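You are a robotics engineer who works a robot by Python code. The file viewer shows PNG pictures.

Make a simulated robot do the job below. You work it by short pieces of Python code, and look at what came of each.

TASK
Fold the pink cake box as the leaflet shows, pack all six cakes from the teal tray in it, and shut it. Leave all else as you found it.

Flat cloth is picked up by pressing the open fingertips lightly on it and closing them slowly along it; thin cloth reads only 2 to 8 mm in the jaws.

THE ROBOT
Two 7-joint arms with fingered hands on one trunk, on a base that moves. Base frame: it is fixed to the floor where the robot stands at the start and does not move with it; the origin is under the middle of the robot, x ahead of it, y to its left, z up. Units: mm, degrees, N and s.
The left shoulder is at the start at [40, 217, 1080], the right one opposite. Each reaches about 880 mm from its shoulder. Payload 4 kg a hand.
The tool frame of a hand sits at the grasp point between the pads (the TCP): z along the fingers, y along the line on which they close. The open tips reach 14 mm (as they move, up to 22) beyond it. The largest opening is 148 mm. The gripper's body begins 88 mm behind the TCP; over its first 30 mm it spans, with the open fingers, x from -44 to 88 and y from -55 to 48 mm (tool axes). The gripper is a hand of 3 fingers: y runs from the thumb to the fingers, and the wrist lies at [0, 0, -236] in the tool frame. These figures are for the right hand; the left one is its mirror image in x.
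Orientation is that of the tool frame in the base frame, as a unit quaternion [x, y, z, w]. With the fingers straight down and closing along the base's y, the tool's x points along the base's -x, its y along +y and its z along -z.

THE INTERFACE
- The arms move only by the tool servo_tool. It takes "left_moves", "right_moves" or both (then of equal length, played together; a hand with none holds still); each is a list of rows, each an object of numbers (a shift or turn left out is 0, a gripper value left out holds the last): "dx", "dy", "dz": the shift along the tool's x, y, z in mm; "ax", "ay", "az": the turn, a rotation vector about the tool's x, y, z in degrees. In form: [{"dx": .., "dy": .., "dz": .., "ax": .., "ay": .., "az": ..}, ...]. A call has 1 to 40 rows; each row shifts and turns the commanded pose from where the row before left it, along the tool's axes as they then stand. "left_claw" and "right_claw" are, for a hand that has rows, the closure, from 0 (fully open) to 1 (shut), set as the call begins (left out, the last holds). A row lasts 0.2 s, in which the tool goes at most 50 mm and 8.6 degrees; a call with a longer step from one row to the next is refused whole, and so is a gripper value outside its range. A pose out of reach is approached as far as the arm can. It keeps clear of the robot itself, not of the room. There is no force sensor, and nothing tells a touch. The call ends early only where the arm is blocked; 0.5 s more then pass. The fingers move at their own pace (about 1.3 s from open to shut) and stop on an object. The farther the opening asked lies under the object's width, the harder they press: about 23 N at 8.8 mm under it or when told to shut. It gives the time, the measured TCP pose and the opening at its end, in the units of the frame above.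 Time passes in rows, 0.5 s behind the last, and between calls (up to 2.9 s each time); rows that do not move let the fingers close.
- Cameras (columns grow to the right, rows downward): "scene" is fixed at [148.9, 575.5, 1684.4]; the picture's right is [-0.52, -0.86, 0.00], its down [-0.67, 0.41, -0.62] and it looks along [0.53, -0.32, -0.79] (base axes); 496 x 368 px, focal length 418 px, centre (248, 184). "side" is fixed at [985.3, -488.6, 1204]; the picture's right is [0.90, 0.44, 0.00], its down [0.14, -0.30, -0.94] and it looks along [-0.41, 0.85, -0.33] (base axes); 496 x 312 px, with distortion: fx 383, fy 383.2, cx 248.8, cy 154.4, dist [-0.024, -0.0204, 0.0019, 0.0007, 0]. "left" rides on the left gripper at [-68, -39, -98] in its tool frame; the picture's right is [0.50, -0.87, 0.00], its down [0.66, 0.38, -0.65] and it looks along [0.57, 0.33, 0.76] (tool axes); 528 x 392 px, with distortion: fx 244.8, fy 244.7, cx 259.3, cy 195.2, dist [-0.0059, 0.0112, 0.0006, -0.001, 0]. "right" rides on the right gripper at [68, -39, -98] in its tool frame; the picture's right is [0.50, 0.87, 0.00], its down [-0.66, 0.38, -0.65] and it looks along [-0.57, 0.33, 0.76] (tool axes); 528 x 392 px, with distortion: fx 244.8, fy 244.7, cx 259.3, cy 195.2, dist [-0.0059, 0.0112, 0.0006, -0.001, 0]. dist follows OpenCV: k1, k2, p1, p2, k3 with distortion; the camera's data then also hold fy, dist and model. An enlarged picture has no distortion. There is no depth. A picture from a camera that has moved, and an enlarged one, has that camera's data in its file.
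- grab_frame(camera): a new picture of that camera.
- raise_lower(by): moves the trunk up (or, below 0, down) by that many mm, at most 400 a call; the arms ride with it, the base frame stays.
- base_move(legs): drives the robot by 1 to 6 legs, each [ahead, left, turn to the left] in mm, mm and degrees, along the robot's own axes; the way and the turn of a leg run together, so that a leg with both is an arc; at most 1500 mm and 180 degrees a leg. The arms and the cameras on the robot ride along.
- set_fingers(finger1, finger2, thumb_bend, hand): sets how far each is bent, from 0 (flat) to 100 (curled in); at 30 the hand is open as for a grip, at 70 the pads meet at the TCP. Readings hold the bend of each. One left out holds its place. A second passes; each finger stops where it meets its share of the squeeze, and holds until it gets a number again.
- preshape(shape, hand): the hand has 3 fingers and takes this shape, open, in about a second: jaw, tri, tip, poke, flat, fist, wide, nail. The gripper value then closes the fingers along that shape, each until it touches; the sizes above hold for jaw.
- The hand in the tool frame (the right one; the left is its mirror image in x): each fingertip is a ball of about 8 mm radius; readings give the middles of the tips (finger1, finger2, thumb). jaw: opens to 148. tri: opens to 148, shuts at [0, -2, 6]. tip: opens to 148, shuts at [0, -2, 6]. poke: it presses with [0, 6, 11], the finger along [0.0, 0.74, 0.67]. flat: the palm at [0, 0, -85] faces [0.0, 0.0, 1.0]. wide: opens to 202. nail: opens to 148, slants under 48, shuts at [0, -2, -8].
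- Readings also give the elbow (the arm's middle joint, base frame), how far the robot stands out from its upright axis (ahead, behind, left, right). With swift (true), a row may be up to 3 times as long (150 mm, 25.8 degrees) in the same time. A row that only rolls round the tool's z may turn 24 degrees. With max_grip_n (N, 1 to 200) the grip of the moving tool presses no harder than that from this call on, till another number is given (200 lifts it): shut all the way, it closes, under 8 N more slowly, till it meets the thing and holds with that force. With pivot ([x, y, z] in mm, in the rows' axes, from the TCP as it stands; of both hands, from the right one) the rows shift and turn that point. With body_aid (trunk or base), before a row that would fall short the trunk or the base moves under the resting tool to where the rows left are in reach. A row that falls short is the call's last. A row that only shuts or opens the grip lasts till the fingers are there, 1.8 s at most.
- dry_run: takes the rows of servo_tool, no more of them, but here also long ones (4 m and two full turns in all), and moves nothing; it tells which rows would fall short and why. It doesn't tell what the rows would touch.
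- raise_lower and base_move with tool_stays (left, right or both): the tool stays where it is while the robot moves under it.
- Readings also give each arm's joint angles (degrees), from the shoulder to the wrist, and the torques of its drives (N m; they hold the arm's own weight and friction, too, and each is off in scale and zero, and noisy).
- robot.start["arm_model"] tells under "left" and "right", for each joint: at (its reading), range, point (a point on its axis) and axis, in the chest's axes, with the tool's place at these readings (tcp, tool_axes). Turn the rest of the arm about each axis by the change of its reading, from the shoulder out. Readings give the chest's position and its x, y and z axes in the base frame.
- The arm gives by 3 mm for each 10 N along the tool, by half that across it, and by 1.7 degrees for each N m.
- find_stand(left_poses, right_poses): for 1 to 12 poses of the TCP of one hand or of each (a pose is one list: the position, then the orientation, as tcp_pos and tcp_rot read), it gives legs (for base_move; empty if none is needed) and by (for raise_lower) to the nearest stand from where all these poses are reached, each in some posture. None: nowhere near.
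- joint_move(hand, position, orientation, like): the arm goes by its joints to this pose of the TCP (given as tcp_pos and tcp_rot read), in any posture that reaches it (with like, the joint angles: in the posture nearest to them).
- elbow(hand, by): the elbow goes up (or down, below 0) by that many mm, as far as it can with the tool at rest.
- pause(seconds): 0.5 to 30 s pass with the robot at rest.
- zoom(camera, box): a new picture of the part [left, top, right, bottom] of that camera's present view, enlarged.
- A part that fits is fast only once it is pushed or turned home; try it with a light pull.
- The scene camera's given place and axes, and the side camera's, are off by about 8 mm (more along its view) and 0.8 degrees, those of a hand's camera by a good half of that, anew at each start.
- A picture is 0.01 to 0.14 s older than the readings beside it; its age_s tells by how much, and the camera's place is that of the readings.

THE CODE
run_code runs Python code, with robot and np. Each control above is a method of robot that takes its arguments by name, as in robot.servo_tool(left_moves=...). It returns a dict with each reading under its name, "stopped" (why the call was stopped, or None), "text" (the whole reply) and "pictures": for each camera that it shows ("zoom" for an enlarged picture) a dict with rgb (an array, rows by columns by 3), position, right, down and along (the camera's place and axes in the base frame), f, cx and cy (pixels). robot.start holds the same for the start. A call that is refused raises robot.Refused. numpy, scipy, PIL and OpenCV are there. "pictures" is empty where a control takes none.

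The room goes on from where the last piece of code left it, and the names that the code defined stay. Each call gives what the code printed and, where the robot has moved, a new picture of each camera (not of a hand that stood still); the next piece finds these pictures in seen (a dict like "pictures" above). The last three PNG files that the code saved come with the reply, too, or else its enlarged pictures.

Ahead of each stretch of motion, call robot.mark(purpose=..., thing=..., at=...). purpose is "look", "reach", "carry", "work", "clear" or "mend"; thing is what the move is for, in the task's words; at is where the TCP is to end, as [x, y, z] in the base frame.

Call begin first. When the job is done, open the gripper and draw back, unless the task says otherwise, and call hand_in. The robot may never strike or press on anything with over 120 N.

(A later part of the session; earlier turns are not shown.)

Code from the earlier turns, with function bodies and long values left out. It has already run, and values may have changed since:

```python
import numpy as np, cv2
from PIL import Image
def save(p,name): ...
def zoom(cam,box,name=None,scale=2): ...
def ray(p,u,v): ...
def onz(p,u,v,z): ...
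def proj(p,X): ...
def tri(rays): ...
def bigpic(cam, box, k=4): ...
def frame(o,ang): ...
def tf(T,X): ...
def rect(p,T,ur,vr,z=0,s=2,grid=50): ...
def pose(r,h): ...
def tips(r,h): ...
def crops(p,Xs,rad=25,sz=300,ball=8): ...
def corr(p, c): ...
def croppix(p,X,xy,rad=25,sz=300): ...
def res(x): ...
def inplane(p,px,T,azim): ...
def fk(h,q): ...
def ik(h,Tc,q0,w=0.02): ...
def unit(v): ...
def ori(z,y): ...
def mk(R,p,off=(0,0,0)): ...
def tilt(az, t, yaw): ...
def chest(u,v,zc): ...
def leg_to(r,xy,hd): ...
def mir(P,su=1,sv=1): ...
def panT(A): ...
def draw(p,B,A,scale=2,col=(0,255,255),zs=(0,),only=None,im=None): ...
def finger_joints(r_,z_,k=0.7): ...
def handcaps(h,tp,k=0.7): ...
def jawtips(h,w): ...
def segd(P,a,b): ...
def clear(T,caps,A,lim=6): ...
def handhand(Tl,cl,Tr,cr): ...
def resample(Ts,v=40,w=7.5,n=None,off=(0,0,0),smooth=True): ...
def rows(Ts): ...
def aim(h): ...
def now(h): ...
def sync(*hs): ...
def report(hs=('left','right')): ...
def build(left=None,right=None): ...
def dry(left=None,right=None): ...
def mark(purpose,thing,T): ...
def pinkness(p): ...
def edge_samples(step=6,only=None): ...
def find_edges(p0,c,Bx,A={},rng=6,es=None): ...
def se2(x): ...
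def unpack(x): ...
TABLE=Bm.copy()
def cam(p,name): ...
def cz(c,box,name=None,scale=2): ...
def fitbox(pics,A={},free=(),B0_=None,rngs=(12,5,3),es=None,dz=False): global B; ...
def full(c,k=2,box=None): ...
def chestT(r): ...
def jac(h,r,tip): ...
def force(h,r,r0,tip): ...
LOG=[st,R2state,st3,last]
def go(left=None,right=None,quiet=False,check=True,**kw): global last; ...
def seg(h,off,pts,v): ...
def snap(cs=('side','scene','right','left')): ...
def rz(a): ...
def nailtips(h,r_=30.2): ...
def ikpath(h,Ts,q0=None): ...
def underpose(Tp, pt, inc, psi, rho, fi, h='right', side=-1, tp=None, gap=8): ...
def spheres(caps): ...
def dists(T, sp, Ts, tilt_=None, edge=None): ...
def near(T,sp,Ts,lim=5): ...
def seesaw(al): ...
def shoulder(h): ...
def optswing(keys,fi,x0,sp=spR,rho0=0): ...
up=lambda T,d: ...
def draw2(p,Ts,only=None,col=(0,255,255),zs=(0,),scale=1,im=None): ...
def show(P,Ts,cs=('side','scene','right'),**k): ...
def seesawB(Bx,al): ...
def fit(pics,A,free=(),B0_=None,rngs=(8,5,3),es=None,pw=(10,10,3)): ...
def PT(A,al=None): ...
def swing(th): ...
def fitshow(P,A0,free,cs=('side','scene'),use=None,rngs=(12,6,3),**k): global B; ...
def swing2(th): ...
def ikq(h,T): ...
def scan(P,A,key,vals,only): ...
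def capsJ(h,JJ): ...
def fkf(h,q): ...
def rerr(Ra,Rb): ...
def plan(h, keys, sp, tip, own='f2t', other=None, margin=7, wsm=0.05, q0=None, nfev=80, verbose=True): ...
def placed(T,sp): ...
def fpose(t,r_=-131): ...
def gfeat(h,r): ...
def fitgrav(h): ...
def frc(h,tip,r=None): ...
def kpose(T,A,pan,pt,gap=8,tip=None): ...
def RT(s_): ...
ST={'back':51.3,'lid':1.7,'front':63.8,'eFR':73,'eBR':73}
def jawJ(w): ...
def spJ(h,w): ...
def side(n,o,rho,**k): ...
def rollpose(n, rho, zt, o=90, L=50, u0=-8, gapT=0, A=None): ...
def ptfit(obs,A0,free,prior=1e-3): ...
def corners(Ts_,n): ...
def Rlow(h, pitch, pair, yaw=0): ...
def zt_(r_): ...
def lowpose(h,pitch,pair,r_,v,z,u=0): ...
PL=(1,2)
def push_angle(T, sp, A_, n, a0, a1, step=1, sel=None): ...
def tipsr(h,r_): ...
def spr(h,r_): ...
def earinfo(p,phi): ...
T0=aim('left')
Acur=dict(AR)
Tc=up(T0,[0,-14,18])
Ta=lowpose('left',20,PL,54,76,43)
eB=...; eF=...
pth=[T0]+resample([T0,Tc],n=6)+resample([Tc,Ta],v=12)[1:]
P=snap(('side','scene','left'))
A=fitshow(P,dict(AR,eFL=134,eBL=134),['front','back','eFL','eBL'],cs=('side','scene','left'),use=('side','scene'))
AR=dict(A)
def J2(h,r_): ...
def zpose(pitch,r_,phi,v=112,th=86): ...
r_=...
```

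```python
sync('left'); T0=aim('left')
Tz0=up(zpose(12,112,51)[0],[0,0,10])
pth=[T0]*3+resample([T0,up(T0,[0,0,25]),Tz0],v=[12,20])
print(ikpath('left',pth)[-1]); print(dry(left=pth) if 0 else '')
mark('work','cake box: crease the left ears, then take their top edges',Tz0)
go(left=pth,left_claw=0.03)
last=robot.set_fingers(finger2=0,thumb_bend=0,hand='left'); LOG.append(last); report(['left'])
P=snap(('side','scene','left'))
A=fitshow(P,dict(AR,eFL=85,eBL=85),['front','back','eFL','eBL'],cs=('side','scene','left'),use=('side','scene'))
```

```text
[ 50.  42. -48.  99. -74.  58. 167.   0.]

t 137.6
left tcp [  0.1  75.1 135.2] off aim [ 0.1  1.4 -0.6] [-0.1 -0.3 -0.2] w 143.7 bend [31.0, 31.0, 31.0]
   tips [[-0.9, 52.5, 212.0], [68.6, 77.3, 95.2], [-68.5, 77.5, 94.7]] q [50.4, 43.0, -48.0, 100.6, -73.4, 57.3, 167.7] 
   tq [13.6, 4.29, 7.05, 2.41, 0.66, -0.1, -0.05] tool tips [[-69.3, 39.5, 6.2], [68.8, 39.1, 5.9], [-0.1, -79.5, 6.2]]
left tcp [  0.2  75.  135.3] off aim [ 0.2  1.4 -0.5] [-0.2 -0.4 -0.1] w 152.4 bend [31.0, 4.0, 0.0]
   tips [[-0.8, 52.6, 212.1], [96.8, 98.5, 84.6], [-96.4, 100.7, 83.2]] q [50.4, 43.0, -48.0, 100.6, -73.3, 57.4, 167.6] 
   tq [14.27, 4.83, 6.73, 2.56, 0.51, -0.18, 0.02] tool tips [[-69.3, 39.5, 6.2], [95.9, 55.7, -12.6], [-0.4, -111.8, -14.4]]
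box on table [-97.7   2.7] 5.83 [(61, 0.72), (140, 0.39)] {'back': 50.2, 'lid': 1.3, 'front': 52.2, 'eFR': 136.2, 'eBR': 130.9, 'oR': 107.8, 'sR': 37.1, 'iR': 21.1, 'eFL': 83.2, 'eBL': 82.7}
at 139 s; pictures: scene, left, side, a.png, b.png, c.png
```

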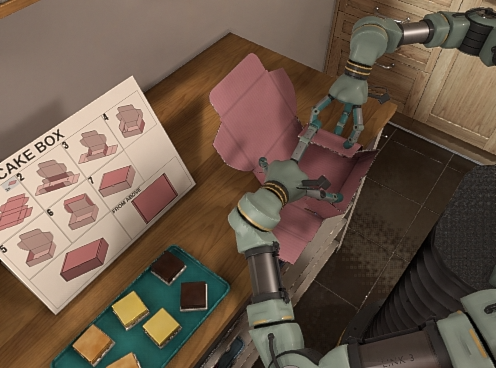

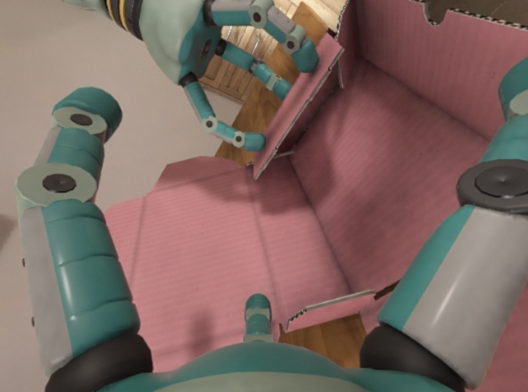

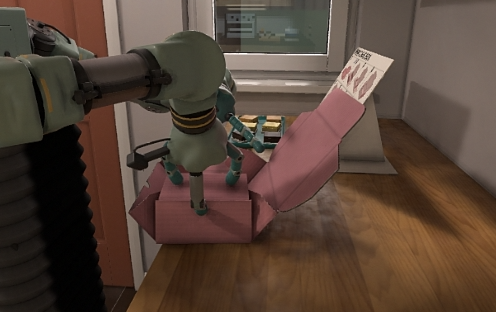

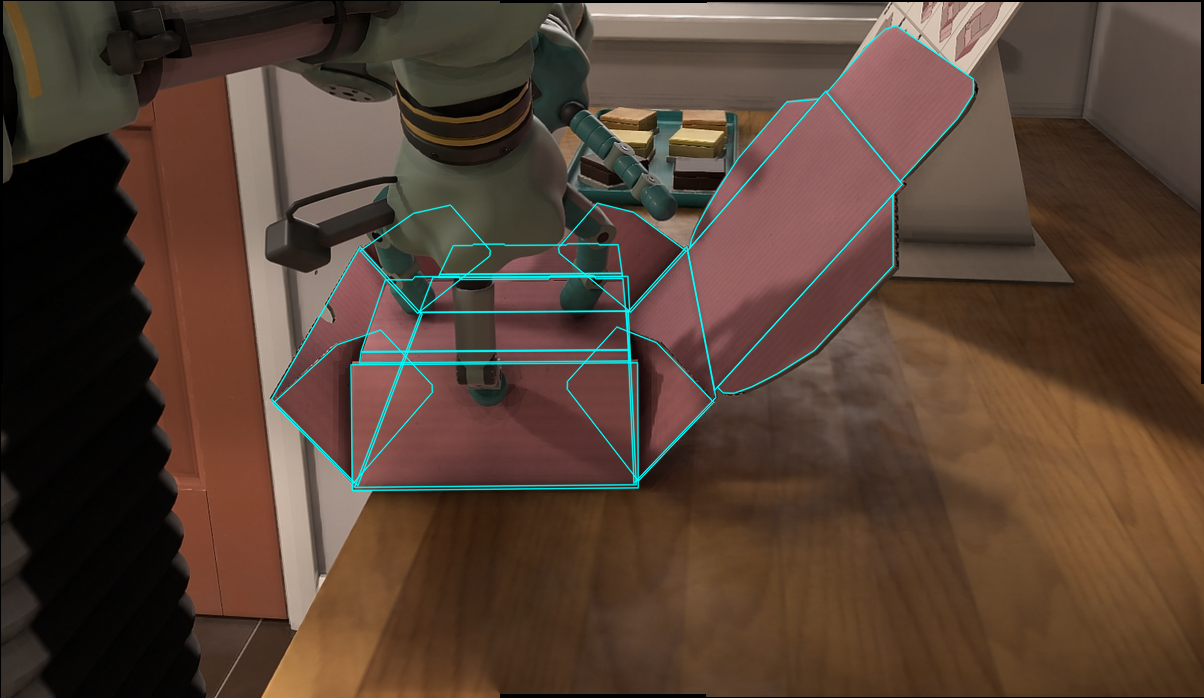

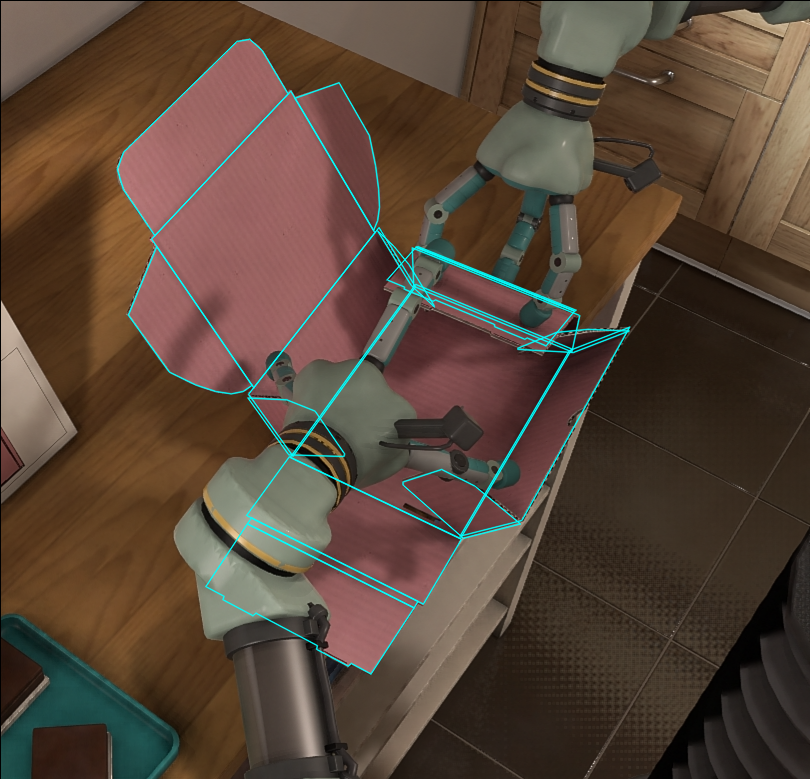

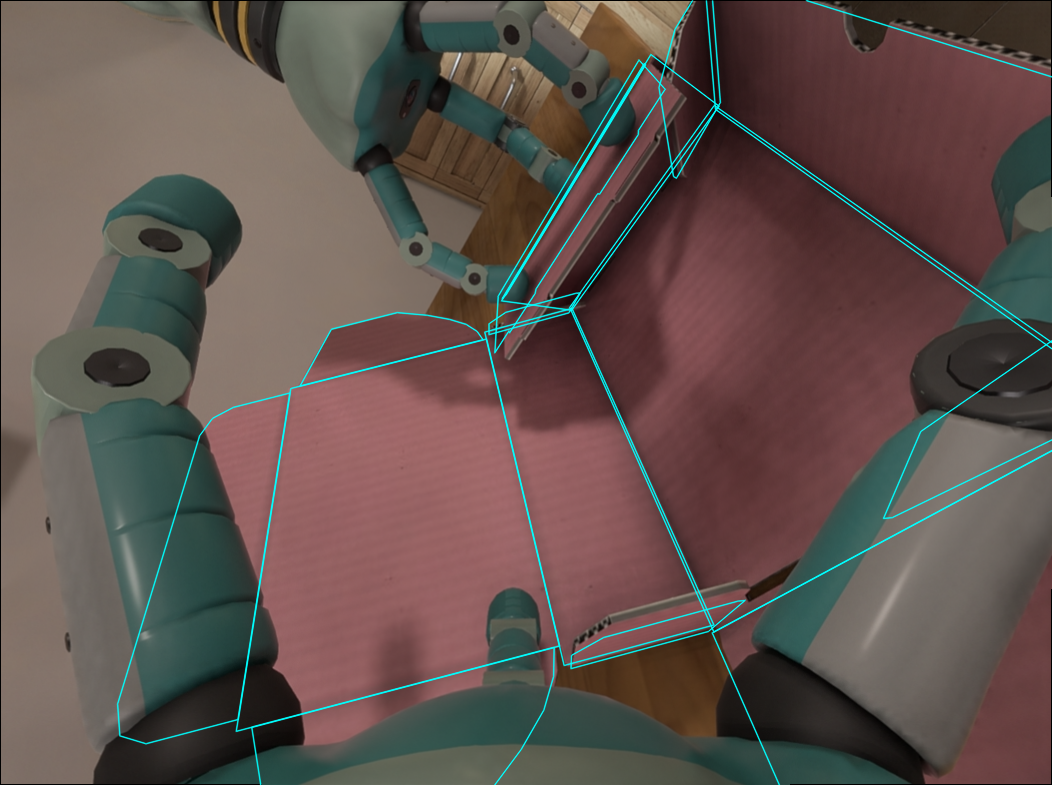

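```python
sync('left'); ST.update(front=52.2,back=50.2,eFL=83,eBL=83); AR=dict(A)
Ta=up(zpose(12,112,51)[0],[0,2,-4]); Tb=up(zpose(12,82,66)[0],[0,-2,-6])
mark('work','cake box: lever front and back walls upright by the left ears',Tb)
go(left=resample([aim('left'),Ta],v=7),quiet=True); print(frc('left',[0,0,-10]))
go(left=resample([Ta,Tb],n=3),left_claw=0.0)
print(frc('left',[0,0,-10]),frc('right',[0,25,6]))
P=snap(('side','scene','left'))
A=fitshow(P,dict(AR,front=66,back=66,eFL=86,eBL=86),['front','back','lid','eFL','eBL'],cs=('side','scene','left'),use=('side','scene'))
```

```text
[-0.5  1.2  0.2]
t 140.7
left tcp [  0.3  89.8 111.9] off aim [ 0.3 -0.5  1.3] [ 0.3 -0.1 -0.1] w 147.3 bend [30.0, 30.0, 30.0]
   tips [[-0.1, 66.6, 190.4], [70.8, 93.1, 71.7], [-70.9, 92.5, 70.0]] q [47.8, 44.1, -47.8, 99.0, -72.0, 58.7, 162.7] 
   tq [12.67, 4.78, 6.98, 2.37, 0.51, 0.1, 0.05] tool tips [[-70.8, 40.7, 5.9], [70.0, 40.9, 5.3], [0.2, -82.4, 6.5]]
[ 0.1  0.8 -0. ] [ 0.3 -0.3  1.8]
box on table [-97.6  11.1] 4.86 [(12, 1.1), (51, 0.47)] {'back': 49.8, 'lid': 25.4, 'front': 55.0, 'eFR': 136.2, 'eBR': 130.9, 'oR': 107.8, 'sR': 37.1, 'iR': 21.1, 'eFL': 80.4, 'eBL': 79.2}
at 141 s; pictures: scene, left, side, a.png, b.png, c.png
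```

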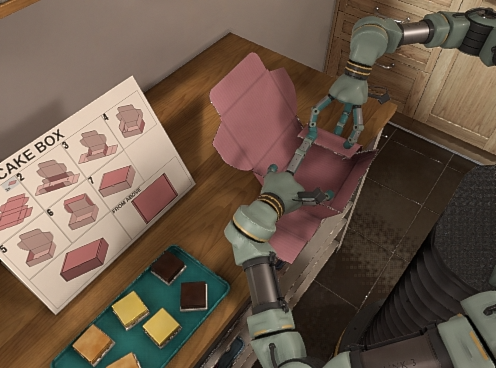

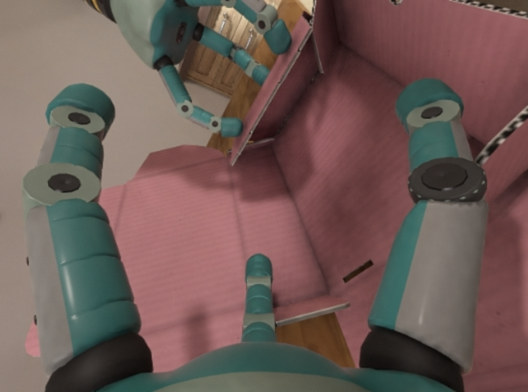

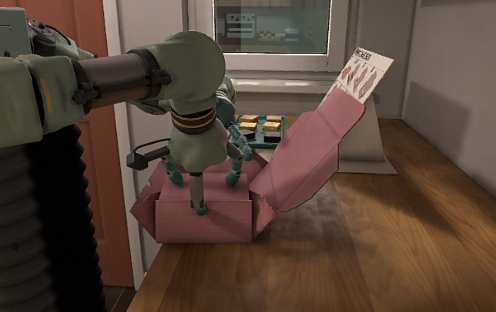

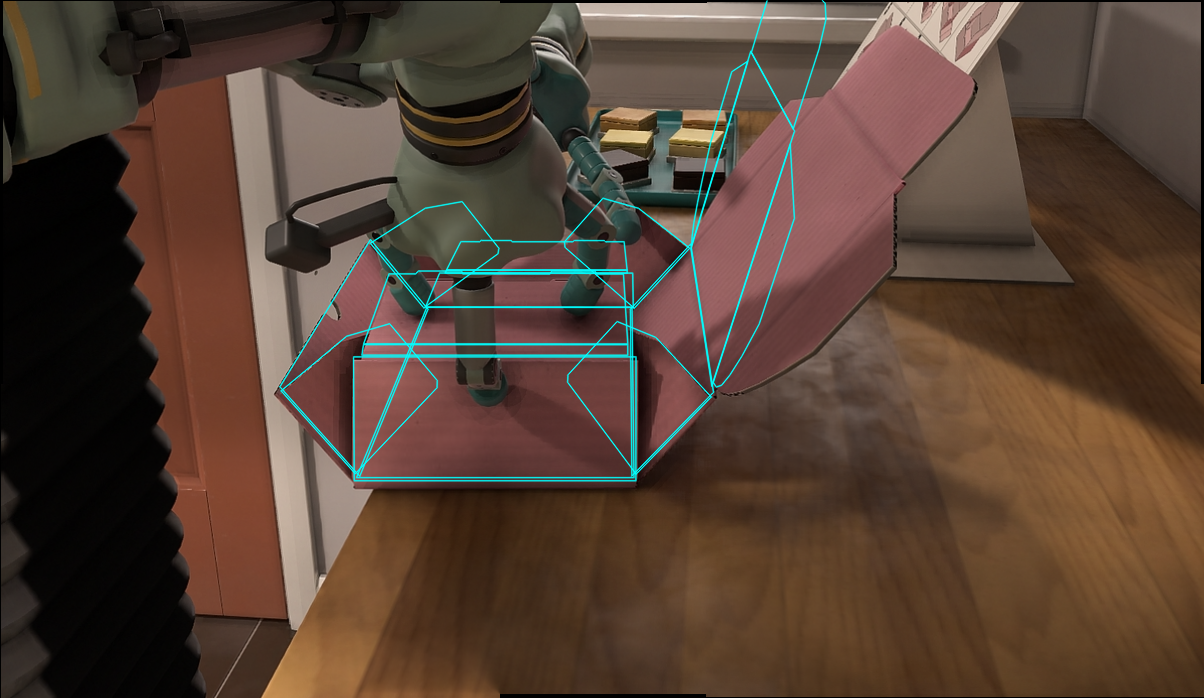

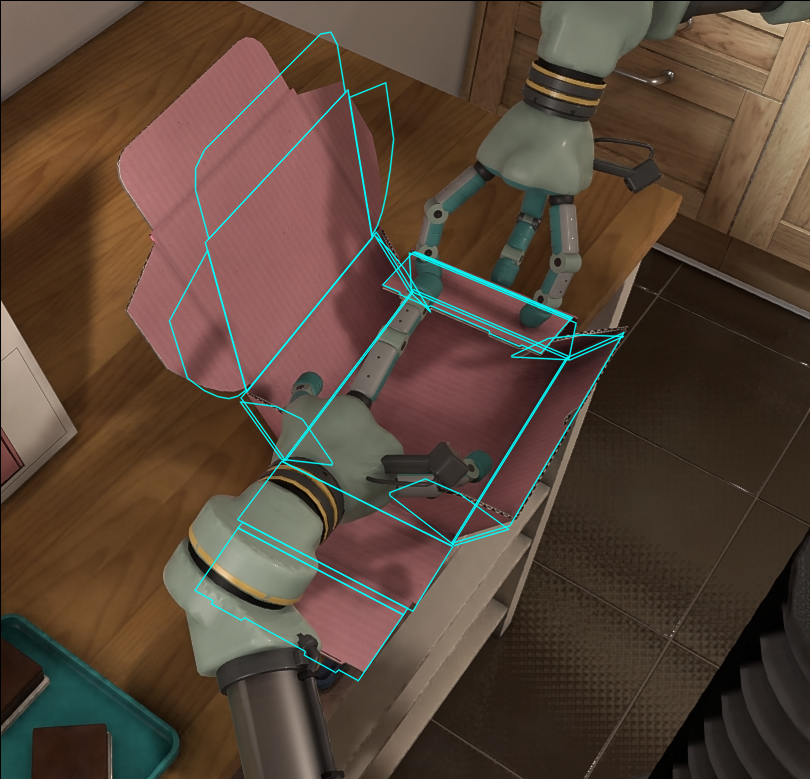

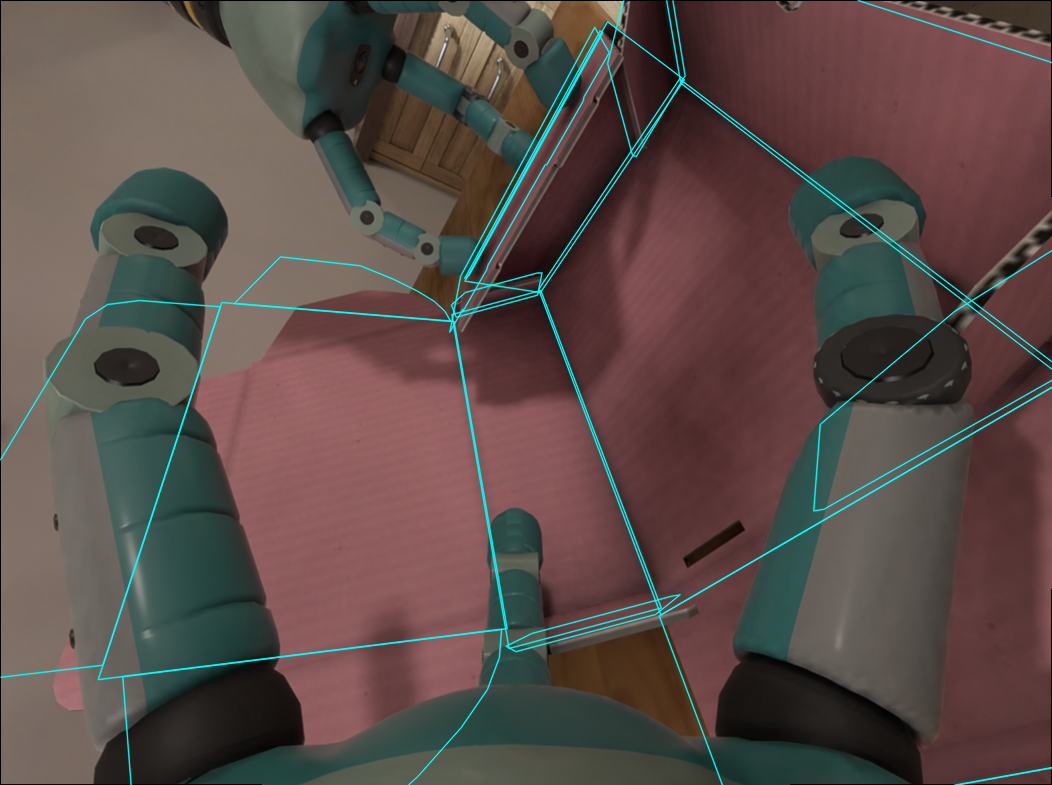

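```python
B=TABLE@se2([-97.7,2.7,5.83])
A=fitshow(P,dict(AR,eFL=72,eBL=72),['front','back','eFL','eBL'],cs=('side','scene','left'),use=('side','scene'))
report(['left'])
print(near(now('left'),spr('left',82),panT(A),8))
c1=cz('scene',[255,165,355,240],'a.png'); c2=cz('side',[195,120,285,180],'b.png')
```

```text
box on table [-96.5   3.3] 5.15 [(67, 0.69), (135, 0.43)] {'back': 50.6, 'lid': 1.3, 'front': 54.2, 'eFR': 136.2, 'eBR': 130.9, 'oR': 107.8, 'sR': 37.1, 'iR': 21.1, 'eFL': 71.4, 'eBL': 69.1}
left tcp [ -2.1  89.4 111.9] off aim [ 0.3 -0.5  1.3] [ 0.3 -0.1 -0.1] w 147.3 bend [30.0, 30.0, 30.0]
   tips [[-2.2, 66.1, 190.4], [68.4, 93.5, 71.7], [-73.3, 91.2, 70.0]] q [47.8, 44.1, -47.8, 99.0, -72.0, 58.7, 162.7] 
   tq [12.67, 4.78, 6.98, 2.37, 0.51, 0.1, 0.05] tool tips [[-70.8, 40.7, 5.9], [70.0, 40.9, 5.3], [0.2, -82.4, 6.5]]
{('f2p', 'eFL'): 1.2, ('f2m', 'eFL'): 0.3, ('f1p', 'eBL'): 2.4, ('f1m', 'eBL'): 1.7}
at 141 s; pictures: c.png, a.png, b.png
```

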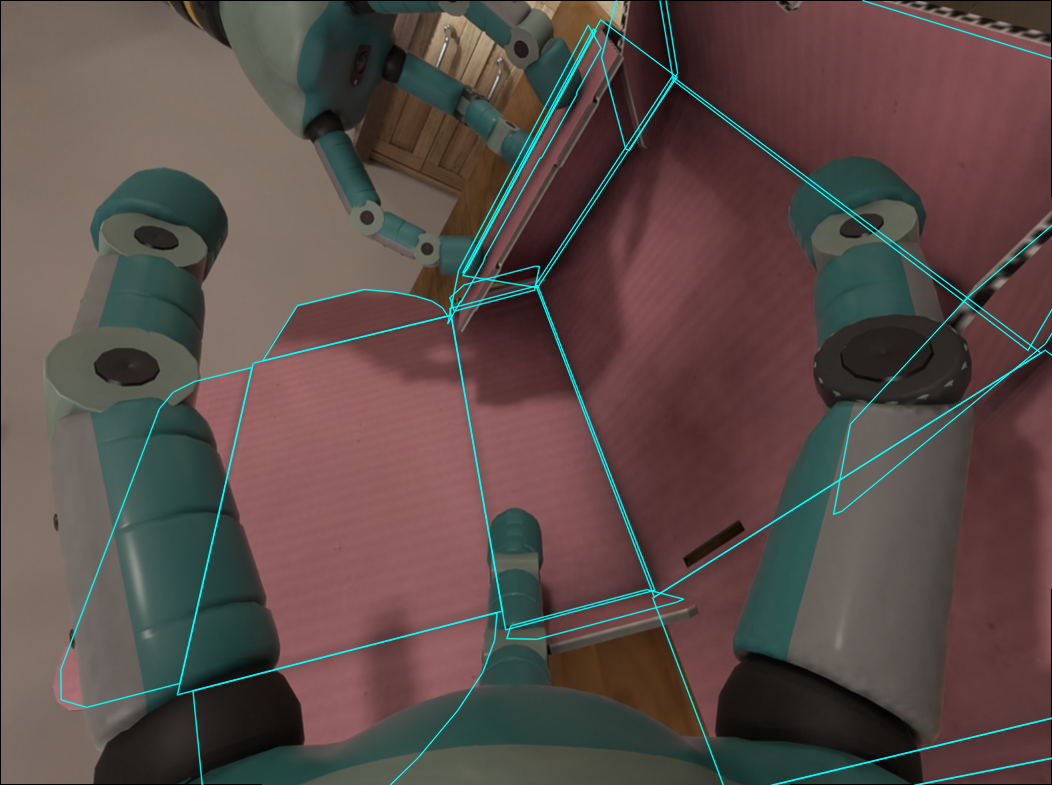

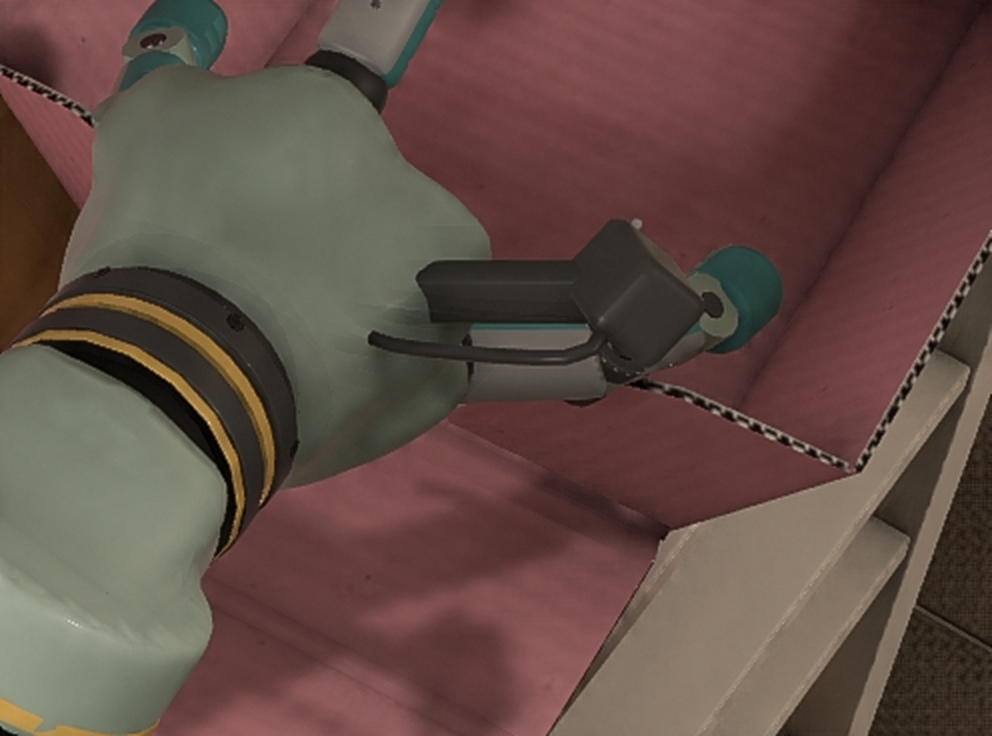

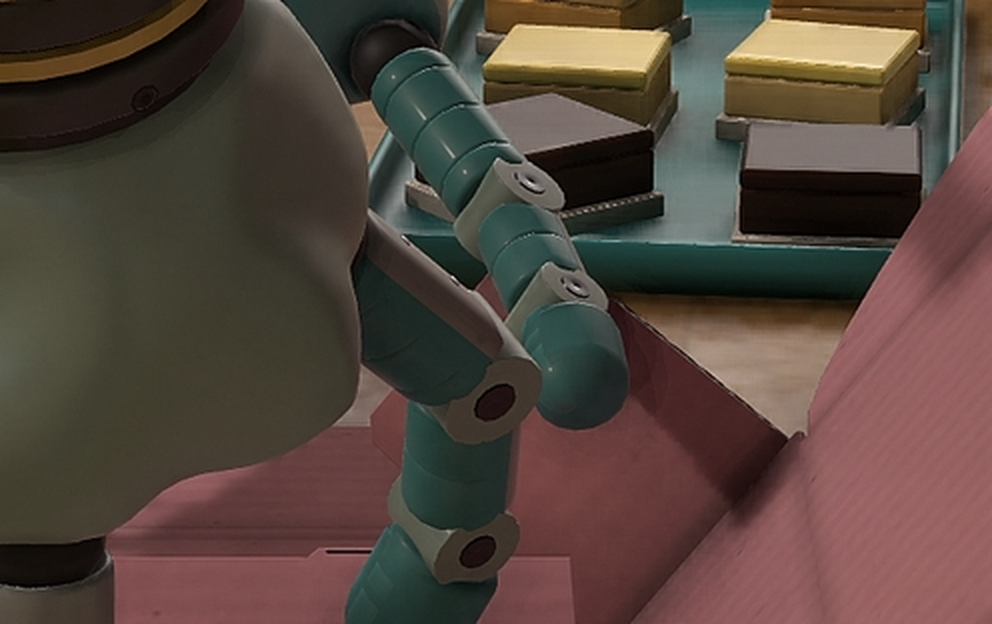

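```python
ST.update(front=54.2,back=50.6,eFL=80,eBL=80); AR=dict(A)
def cpt(h,r_,d=12):
    t=tipsr(h,r_); j=J2(h,r_); return t+(j-t)*d/20
def zpose(pitch,r_,phi,v=119,th=82,d=12):
    Aq=dict(AR,front=phi,back=phi,eFL=th,eBL=th); Ts=panT(Aq); sp=spr('left',r_)
    for z in np.arange(110,50,-0.5):
        T=mk(Rlow('left',pitch,PL),[0,v,z],cpt('left',r_,d)[1:].mean(0)); ns,D=dists(T,sp,{k:Ts[k] for k in ('eFL','eBL')})
        if D[:2].min()<0: break
    j=D[1].argmin(); X=tf(T,sp[0][j]); Q=tf(np.linalg.inv(Ts['eBL']),X)
    return T,(float(z),str(sp[2][j]),X.round(0),'L %.0f'%(Q[1]-114)),near(T,sp,Ts,4)
for r_,phi in [(104,52),(100,52),(82,65),(62,75),(42,86),(36,90)]:
    T,i_,n_=zpose(12,r_,phi); print(r_,phi,T[:3,3].round(1),i_,n_)
print(aim('left')[:3,3])
```

```text
104 52 [  0.   92.4 126.5] (83.0, 'f1t', array([ 83., 119.,  83.]), 'L 47') {('f2m', 'eFL'): -0.1, ('f2t', 'eFL'): -0.4, ('f1m', 'eBL'): -0.1, ('f1t', 'eBL'): -0.4}
100 52 [  0.   95.3 127.3] (85.0, 'f1t', array([ 80., 119.,  85.]), 'L 50') {('f2m', 'eFL'): 1.0, ('f2t', 'eFL'): -0.1, ('f1m', 'eBL'): 1.0, ('f1t', 'eBL'): -0.1}
82 65 [  0.  106.1 118.7] (82.0, 'f1t', array([ 67., 119.,  82.]), 'L 44') {('f2m', 'eFL'): 1.1, ('f2t', 'eFL'): -0.1, ('f1m', 'eBL'): 1.1, ('f1t', 'eBL'): -0.1}
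62 75 [  0.  106.8 108.8] (78.0, 'f1t', array([ 57., 119.,  78.]), 'L 40') {('f2m', 'eFL'): 1.1, ('f2t', 'eFL'): -0.2, ('f1m', 'eBL'): 1.1, ('f1t', 'eBL'): -0.2}
42 86 [  0.  110.1  96.6] (73.5, 'f1m', array([ 46., 126.,  73.]), 'L 36') {('f2m', 'eFL'): -0.2, ('f2t', 'eFL'): 0.5, ('f1m', 'eBL'): -0.2, ('f1t', 'eBL'): 0.5}
36 90 [  0.  111.2  92.1] (71.5, 'f1m', array([ 42., 126.,  70.]), 'L 35') {('f2m', 'eFL'): -0.3, ('f2t', 'eFL'): 0.7, ('f1m', 'eBL'): -0.3, ('f1t', 'eBL'): 0.7}
[ -2.38  89.87 110.58]
at 141 s; pictures: none, as the robot has not moved
```

```python
T0=aim('left'); Rz_=Rlow('left',12,PL)
Tu=mk(Rz_,[0,97,136]); Ta=mk(Rz_,[0,97,115])
mark('mend','cake box: take the left ears again',Ta)
go(left=resample([T0,up(T0,[0,0,14]),Tu],v=14),quiet=True)
last=robot.set_fingers(finger2=11,thumb_bend=11,hand='left'); LOG.append(last)
go(left=resample([Tu,Ta],v=7)); print(frc('left',[0,0,-10]))
P=snap(('side','scene','left'))
A=fitshow(P,dict(AR,eFL=80,eBL=80),['front','back','eFL','eBL'],cs=('side','scene','left'),use=('side','scene'))
print(near(now('left'),spheres(handcaps('left',last['left_fingertips'],0.55)),panT(A),8))
```

```text
t 144.1
left tcp [ -2.1  95.4 119.2] off aim [-2.1 -1.6  4.2] [ 0.3  0.6 -0. ] w 147.0 bend [30.0, 10.0, 14.0]
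   tips [[-1.4, 72.2, 197.7], [87.8, 113.1, 68.0], [-91.8, 112.6, 71.0]] q [48.7, 44.6, -47.8, 98.2, -70.8, 60.5, 162.1] 
   tq [12.39, 6.17, 4.72, 1.52, -0.8, -0.32, -0.41] tool tips [[-70.8, 40.7, 5.9], [91.0, 51.9, -6.6], [0.2, -103.1, -6.2]]
[-2.3  1.4  4.9]
box on table [-96.5   3.2] 5.13 [(56, 0.78), (128, 0.36)] {'back': 50.4, 'lid': 1.3, 'front': 54.6, 'eFR': 136.2, 'eBR': 130.9, 'oR': 107.8, 'sR': 37.1, 'iR': 21.1, 'eFL': 76.5, 'eBL': 96.7}
{('f2m', 'eFL'): -3.5, ('f2t', 'eFL'): -2.6, ('f1t', 'eBL'): -5.0}
at 144 s; pictures: scene, left, side, a.png, b.png, c.png
```

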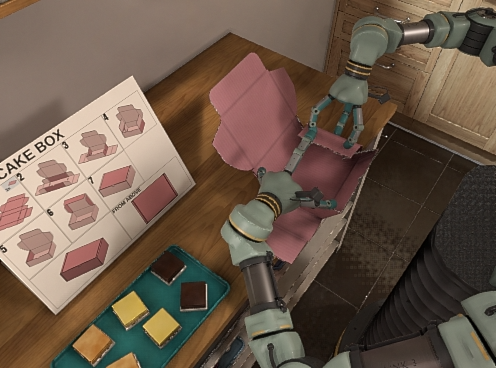

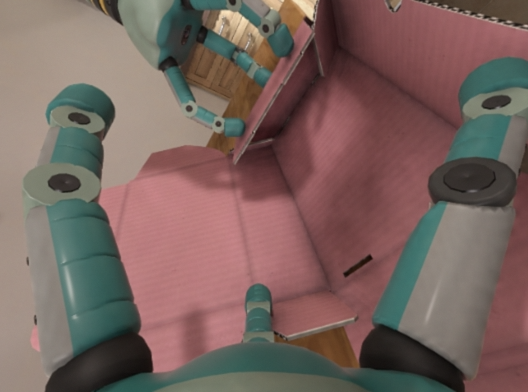

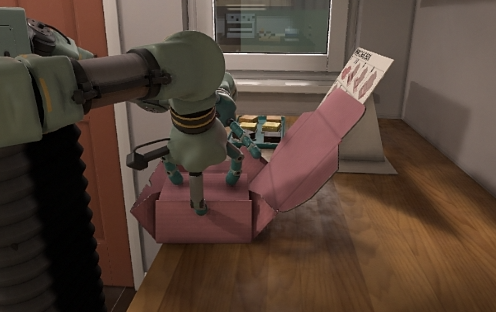

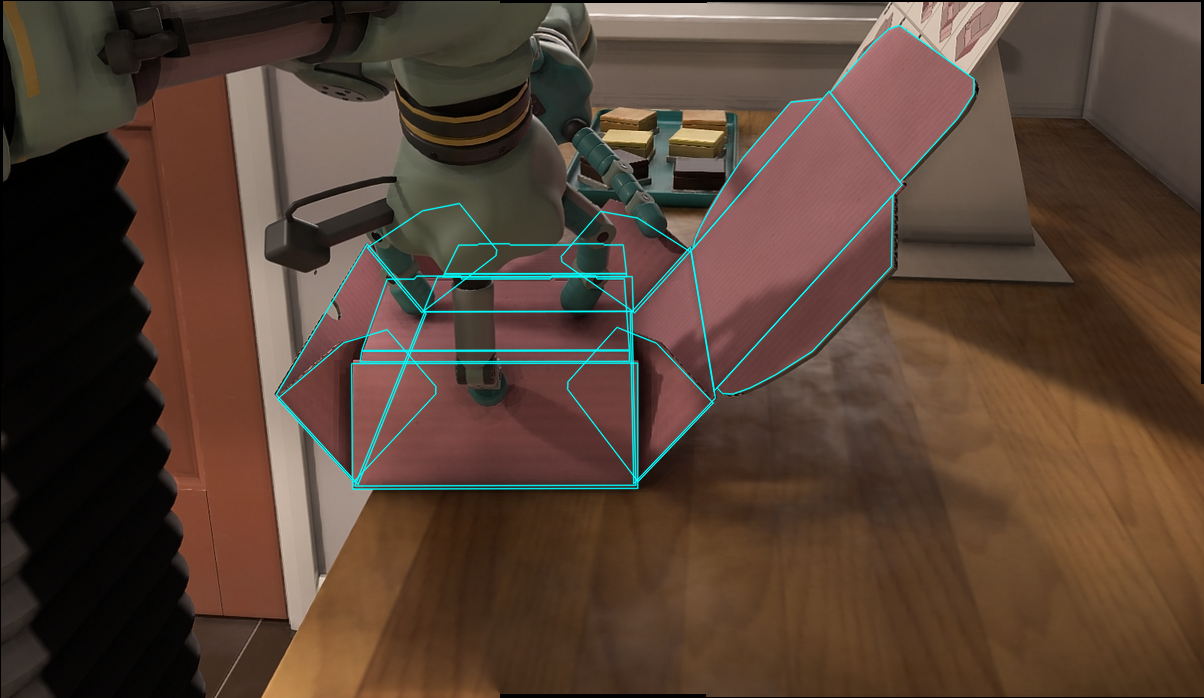

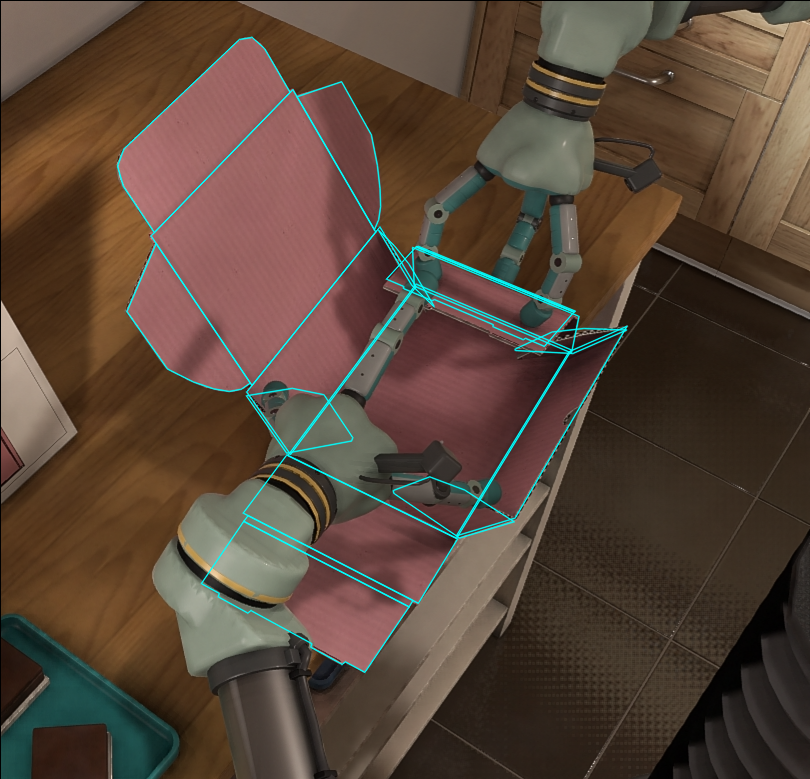

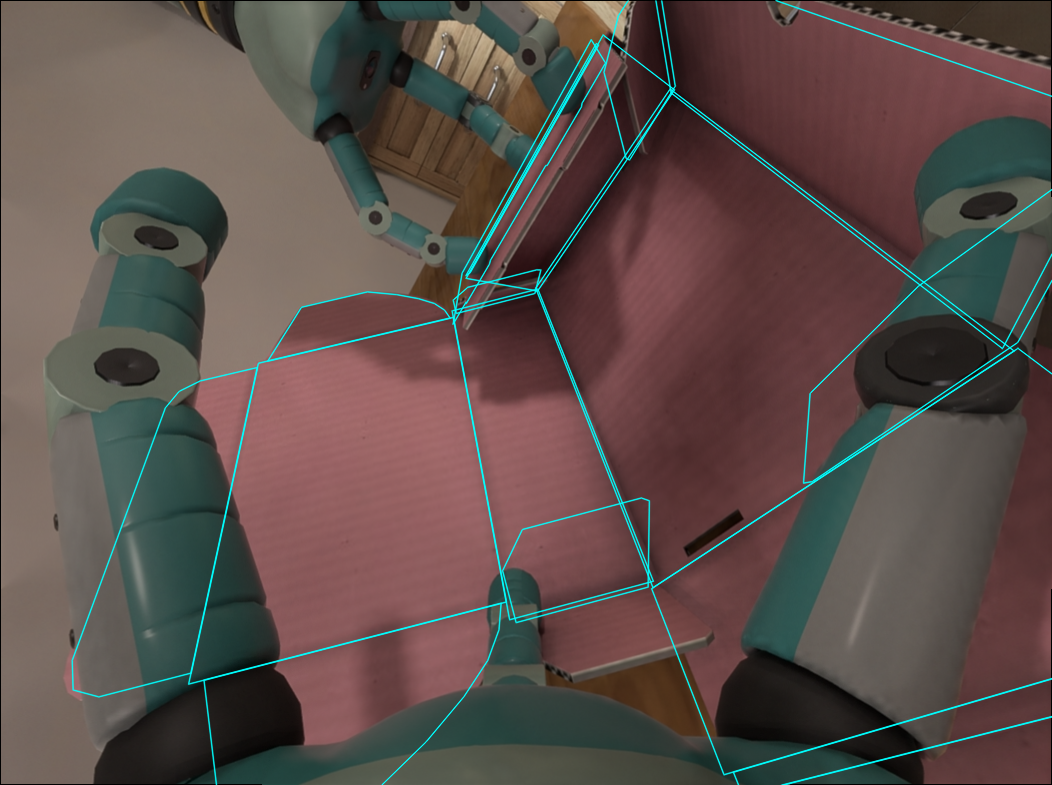

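```python
A=ptfit([(P['left'],'eBL',(82,185),(712,637)),(P['left'],'eBL',(126,185),(572,678))],dict(A,eBL=60),['eBL']); print(A)
A=fitshow(P,dict(A,eFL=62),['eFL'],cs=('side','scene','left'),use=('side','scene'))
print(near(now('left'),spheres(handcaps('left',last['left_fingertips'],0.55)),panT(A),8))
c1=cz('scene',[255,165,355,240]); c2=cz('side',[195,120,285,180])
for n,c in zip('ab',(c1,c2)): Image.fromarray(draw2(c,panT(A),scale=2,only=['eFL','eBL'])).save(n+'.png')
```

```text
res mm [[-6.8, 1.3], [-5.1, -0.3]]
{'back': 50.4, 'lid': 1.3, 'front': 54.6, 'eFR': 136.2, 'eBR': 130.9, 'oR': 107.8, 'sR': 37.1, 'iR': 21.1, 'eFL': 76.5, 'eBL': 57.1}
box on table [-96.5   3.3] 5.14 [(56, 0.73), (128, 0.34)] {'back': 50.4, 'lid': 1.3, 'front': 54.6, 'eFR': 136.2, 'eBR': 130.9, 'oR': 107.8, 'sR': 37.1, 'iR': 21.1, 'eFL': 75.8, 'eBL': 57.1}
{('f2m', 'eFL'): -3.6, ('f2t', 'eFL'): -2.5, ('f1m', 'eBL'): 4.3, ('f1t', 'eBL'): 6.8}
at 144 s; pictures: c.png, a.png, b.png
```

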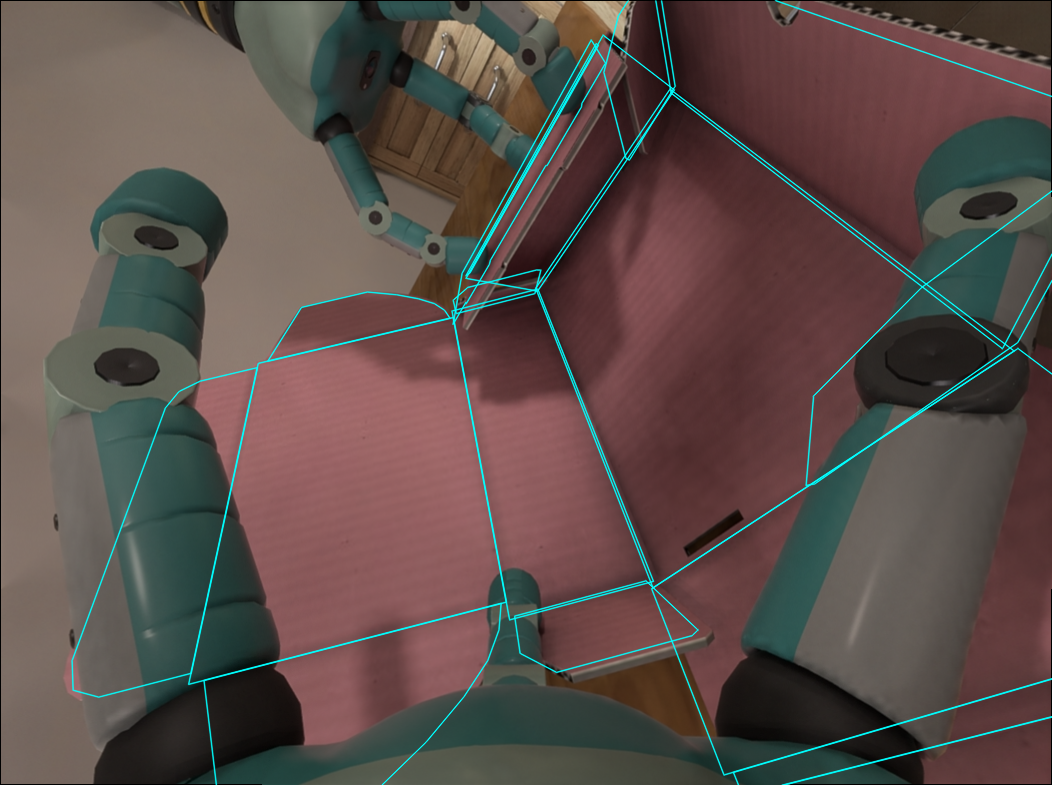

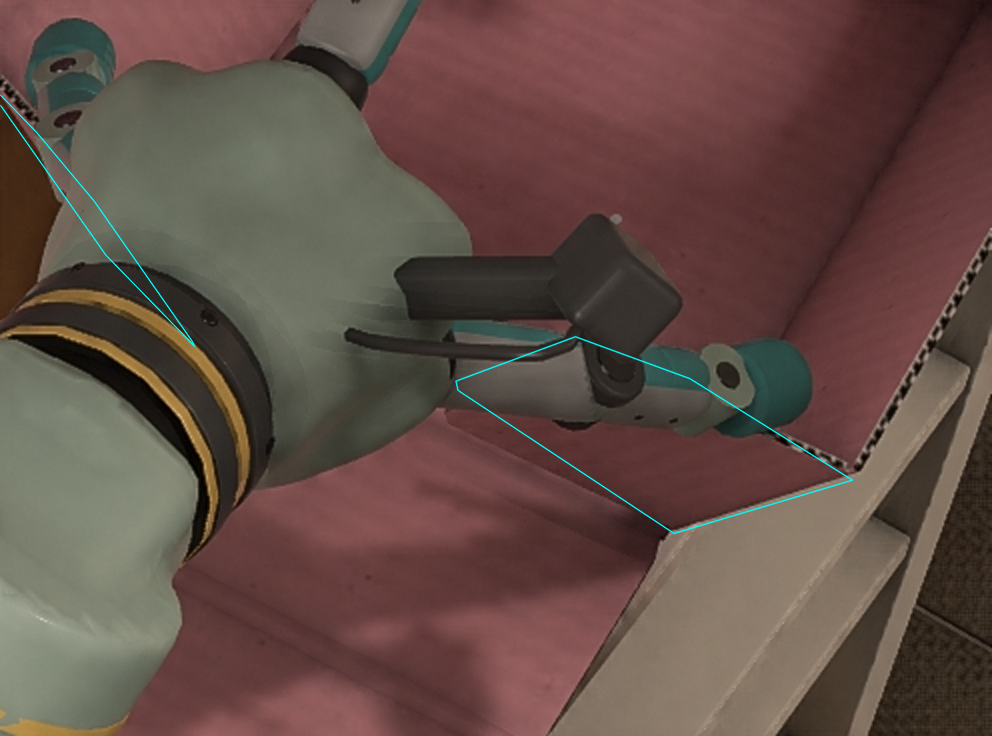

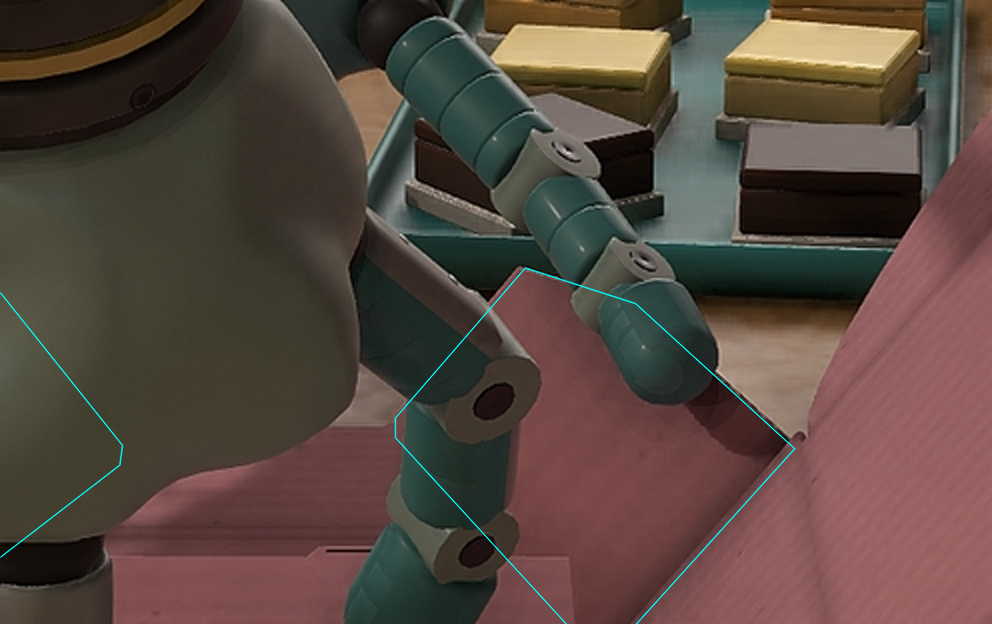

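```python
ST.update(front=54.6,back=50.4,eFL=70,eBL=58); AR=dict(A,eFL=70,eBL=58)
spW=spr('left',113); tW=tipsr('left',113)
def fun(v,z,pitch=20,u=0.5): return mk(Rlow('left',pitch,PL),[u,v,z],tW[1:].mean(0))
for v in (130,124,120,116,112,108):
    print(v,near(fun(v,6.5),spW,panT(AR),4))
T0=aim('left'); T1=up(T0,[0,6,20]); print(tf(T1,tW).round(0))
pth=resample([T1,fun(165,72,14),fun(185,40,18),fun(172,12),fun(145,7),fun(122,6.5)],v=[26,26,24,18,12])
for T in pth: print(tf(T,tW)[1].round(0),near(T,spW,panT(AR),5))
print(ikpath('left',pth)[-1])
```

```text
130 {('f1t', 'table'): 2.2}
124 {('f1p', 'eBL'): 1.8, ('f1m', 'eBL'): 2.9, ('f1t', 'table'): 2.2}
120 {('f2t', 'front'): 2.4, ('f1t', 'back'): 2.1, ('f2m', 'eFL'): 2.8, ('f2t', 'eFL'): 2.4, ('f1p', 'eBL'): -1.6, ('f1m', 'eBL'): -0.5, ('f1t', 'eBL'): 1.8, ('f1t', 'table'): 2.2}
116 {('f2m', 'front'): 2.6, ('f2t', 'front'): -1.1, ('f1m', 'back'): 2.9, ('f1t', 'back'): -1.5, ('f2m', 'eFL'): -1.0, ('f2t', 'eFL'): -1.1, ('f1p', 'eBL'): -5.1, ('f1m', 'eBL'): -3.9, ('f1t', 'eBL'): -1.6, ('f1t', 'table'): 2.2}
112 {('f2m', 'front'): -1.0, ('f2t', 'front'): -4.3, ('f1m', 'back'): -0.6, ('f1t', 'back'): -4.5, ('f2p', 'eFL'): 1.1, ('f2m', 'eFL'): -4.7, ('f2t', 'eFL'): -4.3, ('f1p', 'eBL'): -8.5, ('f1m', 'eBL'): -7.3, ('f1t', 'eBL'): -5.0, ('f1t', 'table'): 2.2}
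108 {('f2m', 'front'): -4.2, ('f2t', 'front'): -7.7, ('f1m', 'back'): -3.6, ('f1t', 'back'): -8.3, ('f2p', 'eFL'): -2.7, ('f2m', 'eFL'): -8.5, ('f2t', 'eFL'): -7.7, ('f1p', 'eBL'): -11.9, ('f1m', 'eBL'): -10.7, ('f1t', 'eBL'): -8.4, ('f1t', 'table'): 2.2}
[[  0.  94. 249.]
 [ 98. 129.  83.]
 [-98. 129.  83.]]
[ 98. 129.  83.] {}
[ 98. 157.  77.] {}
[ 98. 175.  62.] {}
[ 98. 185.  39.] {}
[ 98. 177.  17.] {}
[ 98. 162.   9.] {('f1t', 'table'): 4.9}
[ 98. 145.   7.] {('f1t', 'table'): 2.7}
[ 98. 132.   7.] {('f1t', 'table'): 2.4}
[ 98. 122.   7.] {('f2t', 'front'): 4.1, ('f1t', 'back'): 3.7, ('f2m', 'eFL'): 4.7, ('f2t', 'eFL'): 4.1, ('f1p', 'eBL'): 0.1, ('f1m', 'eBL'): 1.2, ('f1t', 'eBL'): 3.5, ('f1t', 'table'): 2.2}
[ 49.  43. -53.  94. -78.  61. 161.   0.]
at 144 s; pictures: none, as the robot has not moved
```

```python
mark('mend','cake box: cradle the front and back walls at their left ends',fun(118,6.5,15))
go(left=resample([T0,T1],v=10),quiet=True)
last=robot.set_fingers(finger2=0,thumb_bend=0,hand='left'); LOG.append(last)
pth=resample([T1,fun(165,72,13),fun(185,40,15),fun(172,13,15),fun(145,8.5,15),fun(128,8,15)],v=[26,26,24,18,12])
assert all(min(list(near(T,spW,panT(AR),5).values())+[9])>0 for T in pth)
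go(left=pth)
P=snap(('side','scene','left'))
A=fitshow(P,dict(AR),['front','back','eFL','eBL'],cs=('side','scene','left'),use=('side','scene'))
print(near(now('left'),spheres(handcaps('left',last['left_fingertips'],0.55)),panT(A),12))
```

```text
t 148.4
left tcp [ 0.  97.9 60. ] off aim [-0.5 -0.9  1.3] [-0.1  0.2  0.2] w 155.3 bend [30.0, 0.0, 0.0]
   tips [[0.2, 71.2, 137.4], [97.5, 126.6, 8.0], [-97.2, 125.8, 10.1]] q [45.6, 43.8, -50.5, 94.3, -71.5, 60.2, 155.4] 
   tq [14.22, 5.34, 6.11, 3.52, 0.53, -0.13, 0.04] tool tips [[-70.8, 40.7, 5.9], [98.4, 56.0, -14.1], [-0.2, -111.9, -14.3]]
box on table [-96.6   3.2] 5.14 [(56, 0.63), (141, 0.39)] {'back': 50.3, 'lid': 1.3, 'front': 54.3, 'eFR': 136.2, 'eBR': 130.9, 'oR': 107.8, 'sR': 37.1, 'iR': 21.1, 'eFL': 70.4, 'eBL': 67.5}
{('f2t', 'front'): 6.3, ('f1t', 'back'): 6.7, ('f2m', 'eFL'): 9.1, ('f2t', 'eFL'): 6.3, ('f1m', 'eBL'): 8.8, ('f1t', 'eBL'): 6.7, ('f1m', 'oL'): 11.4, ('f1t', 'oL'): 11.7, ('f1t', 'table'): 4.7}
at 148 s; pictures: scene, left, side, a.png, b.png, c.png
```

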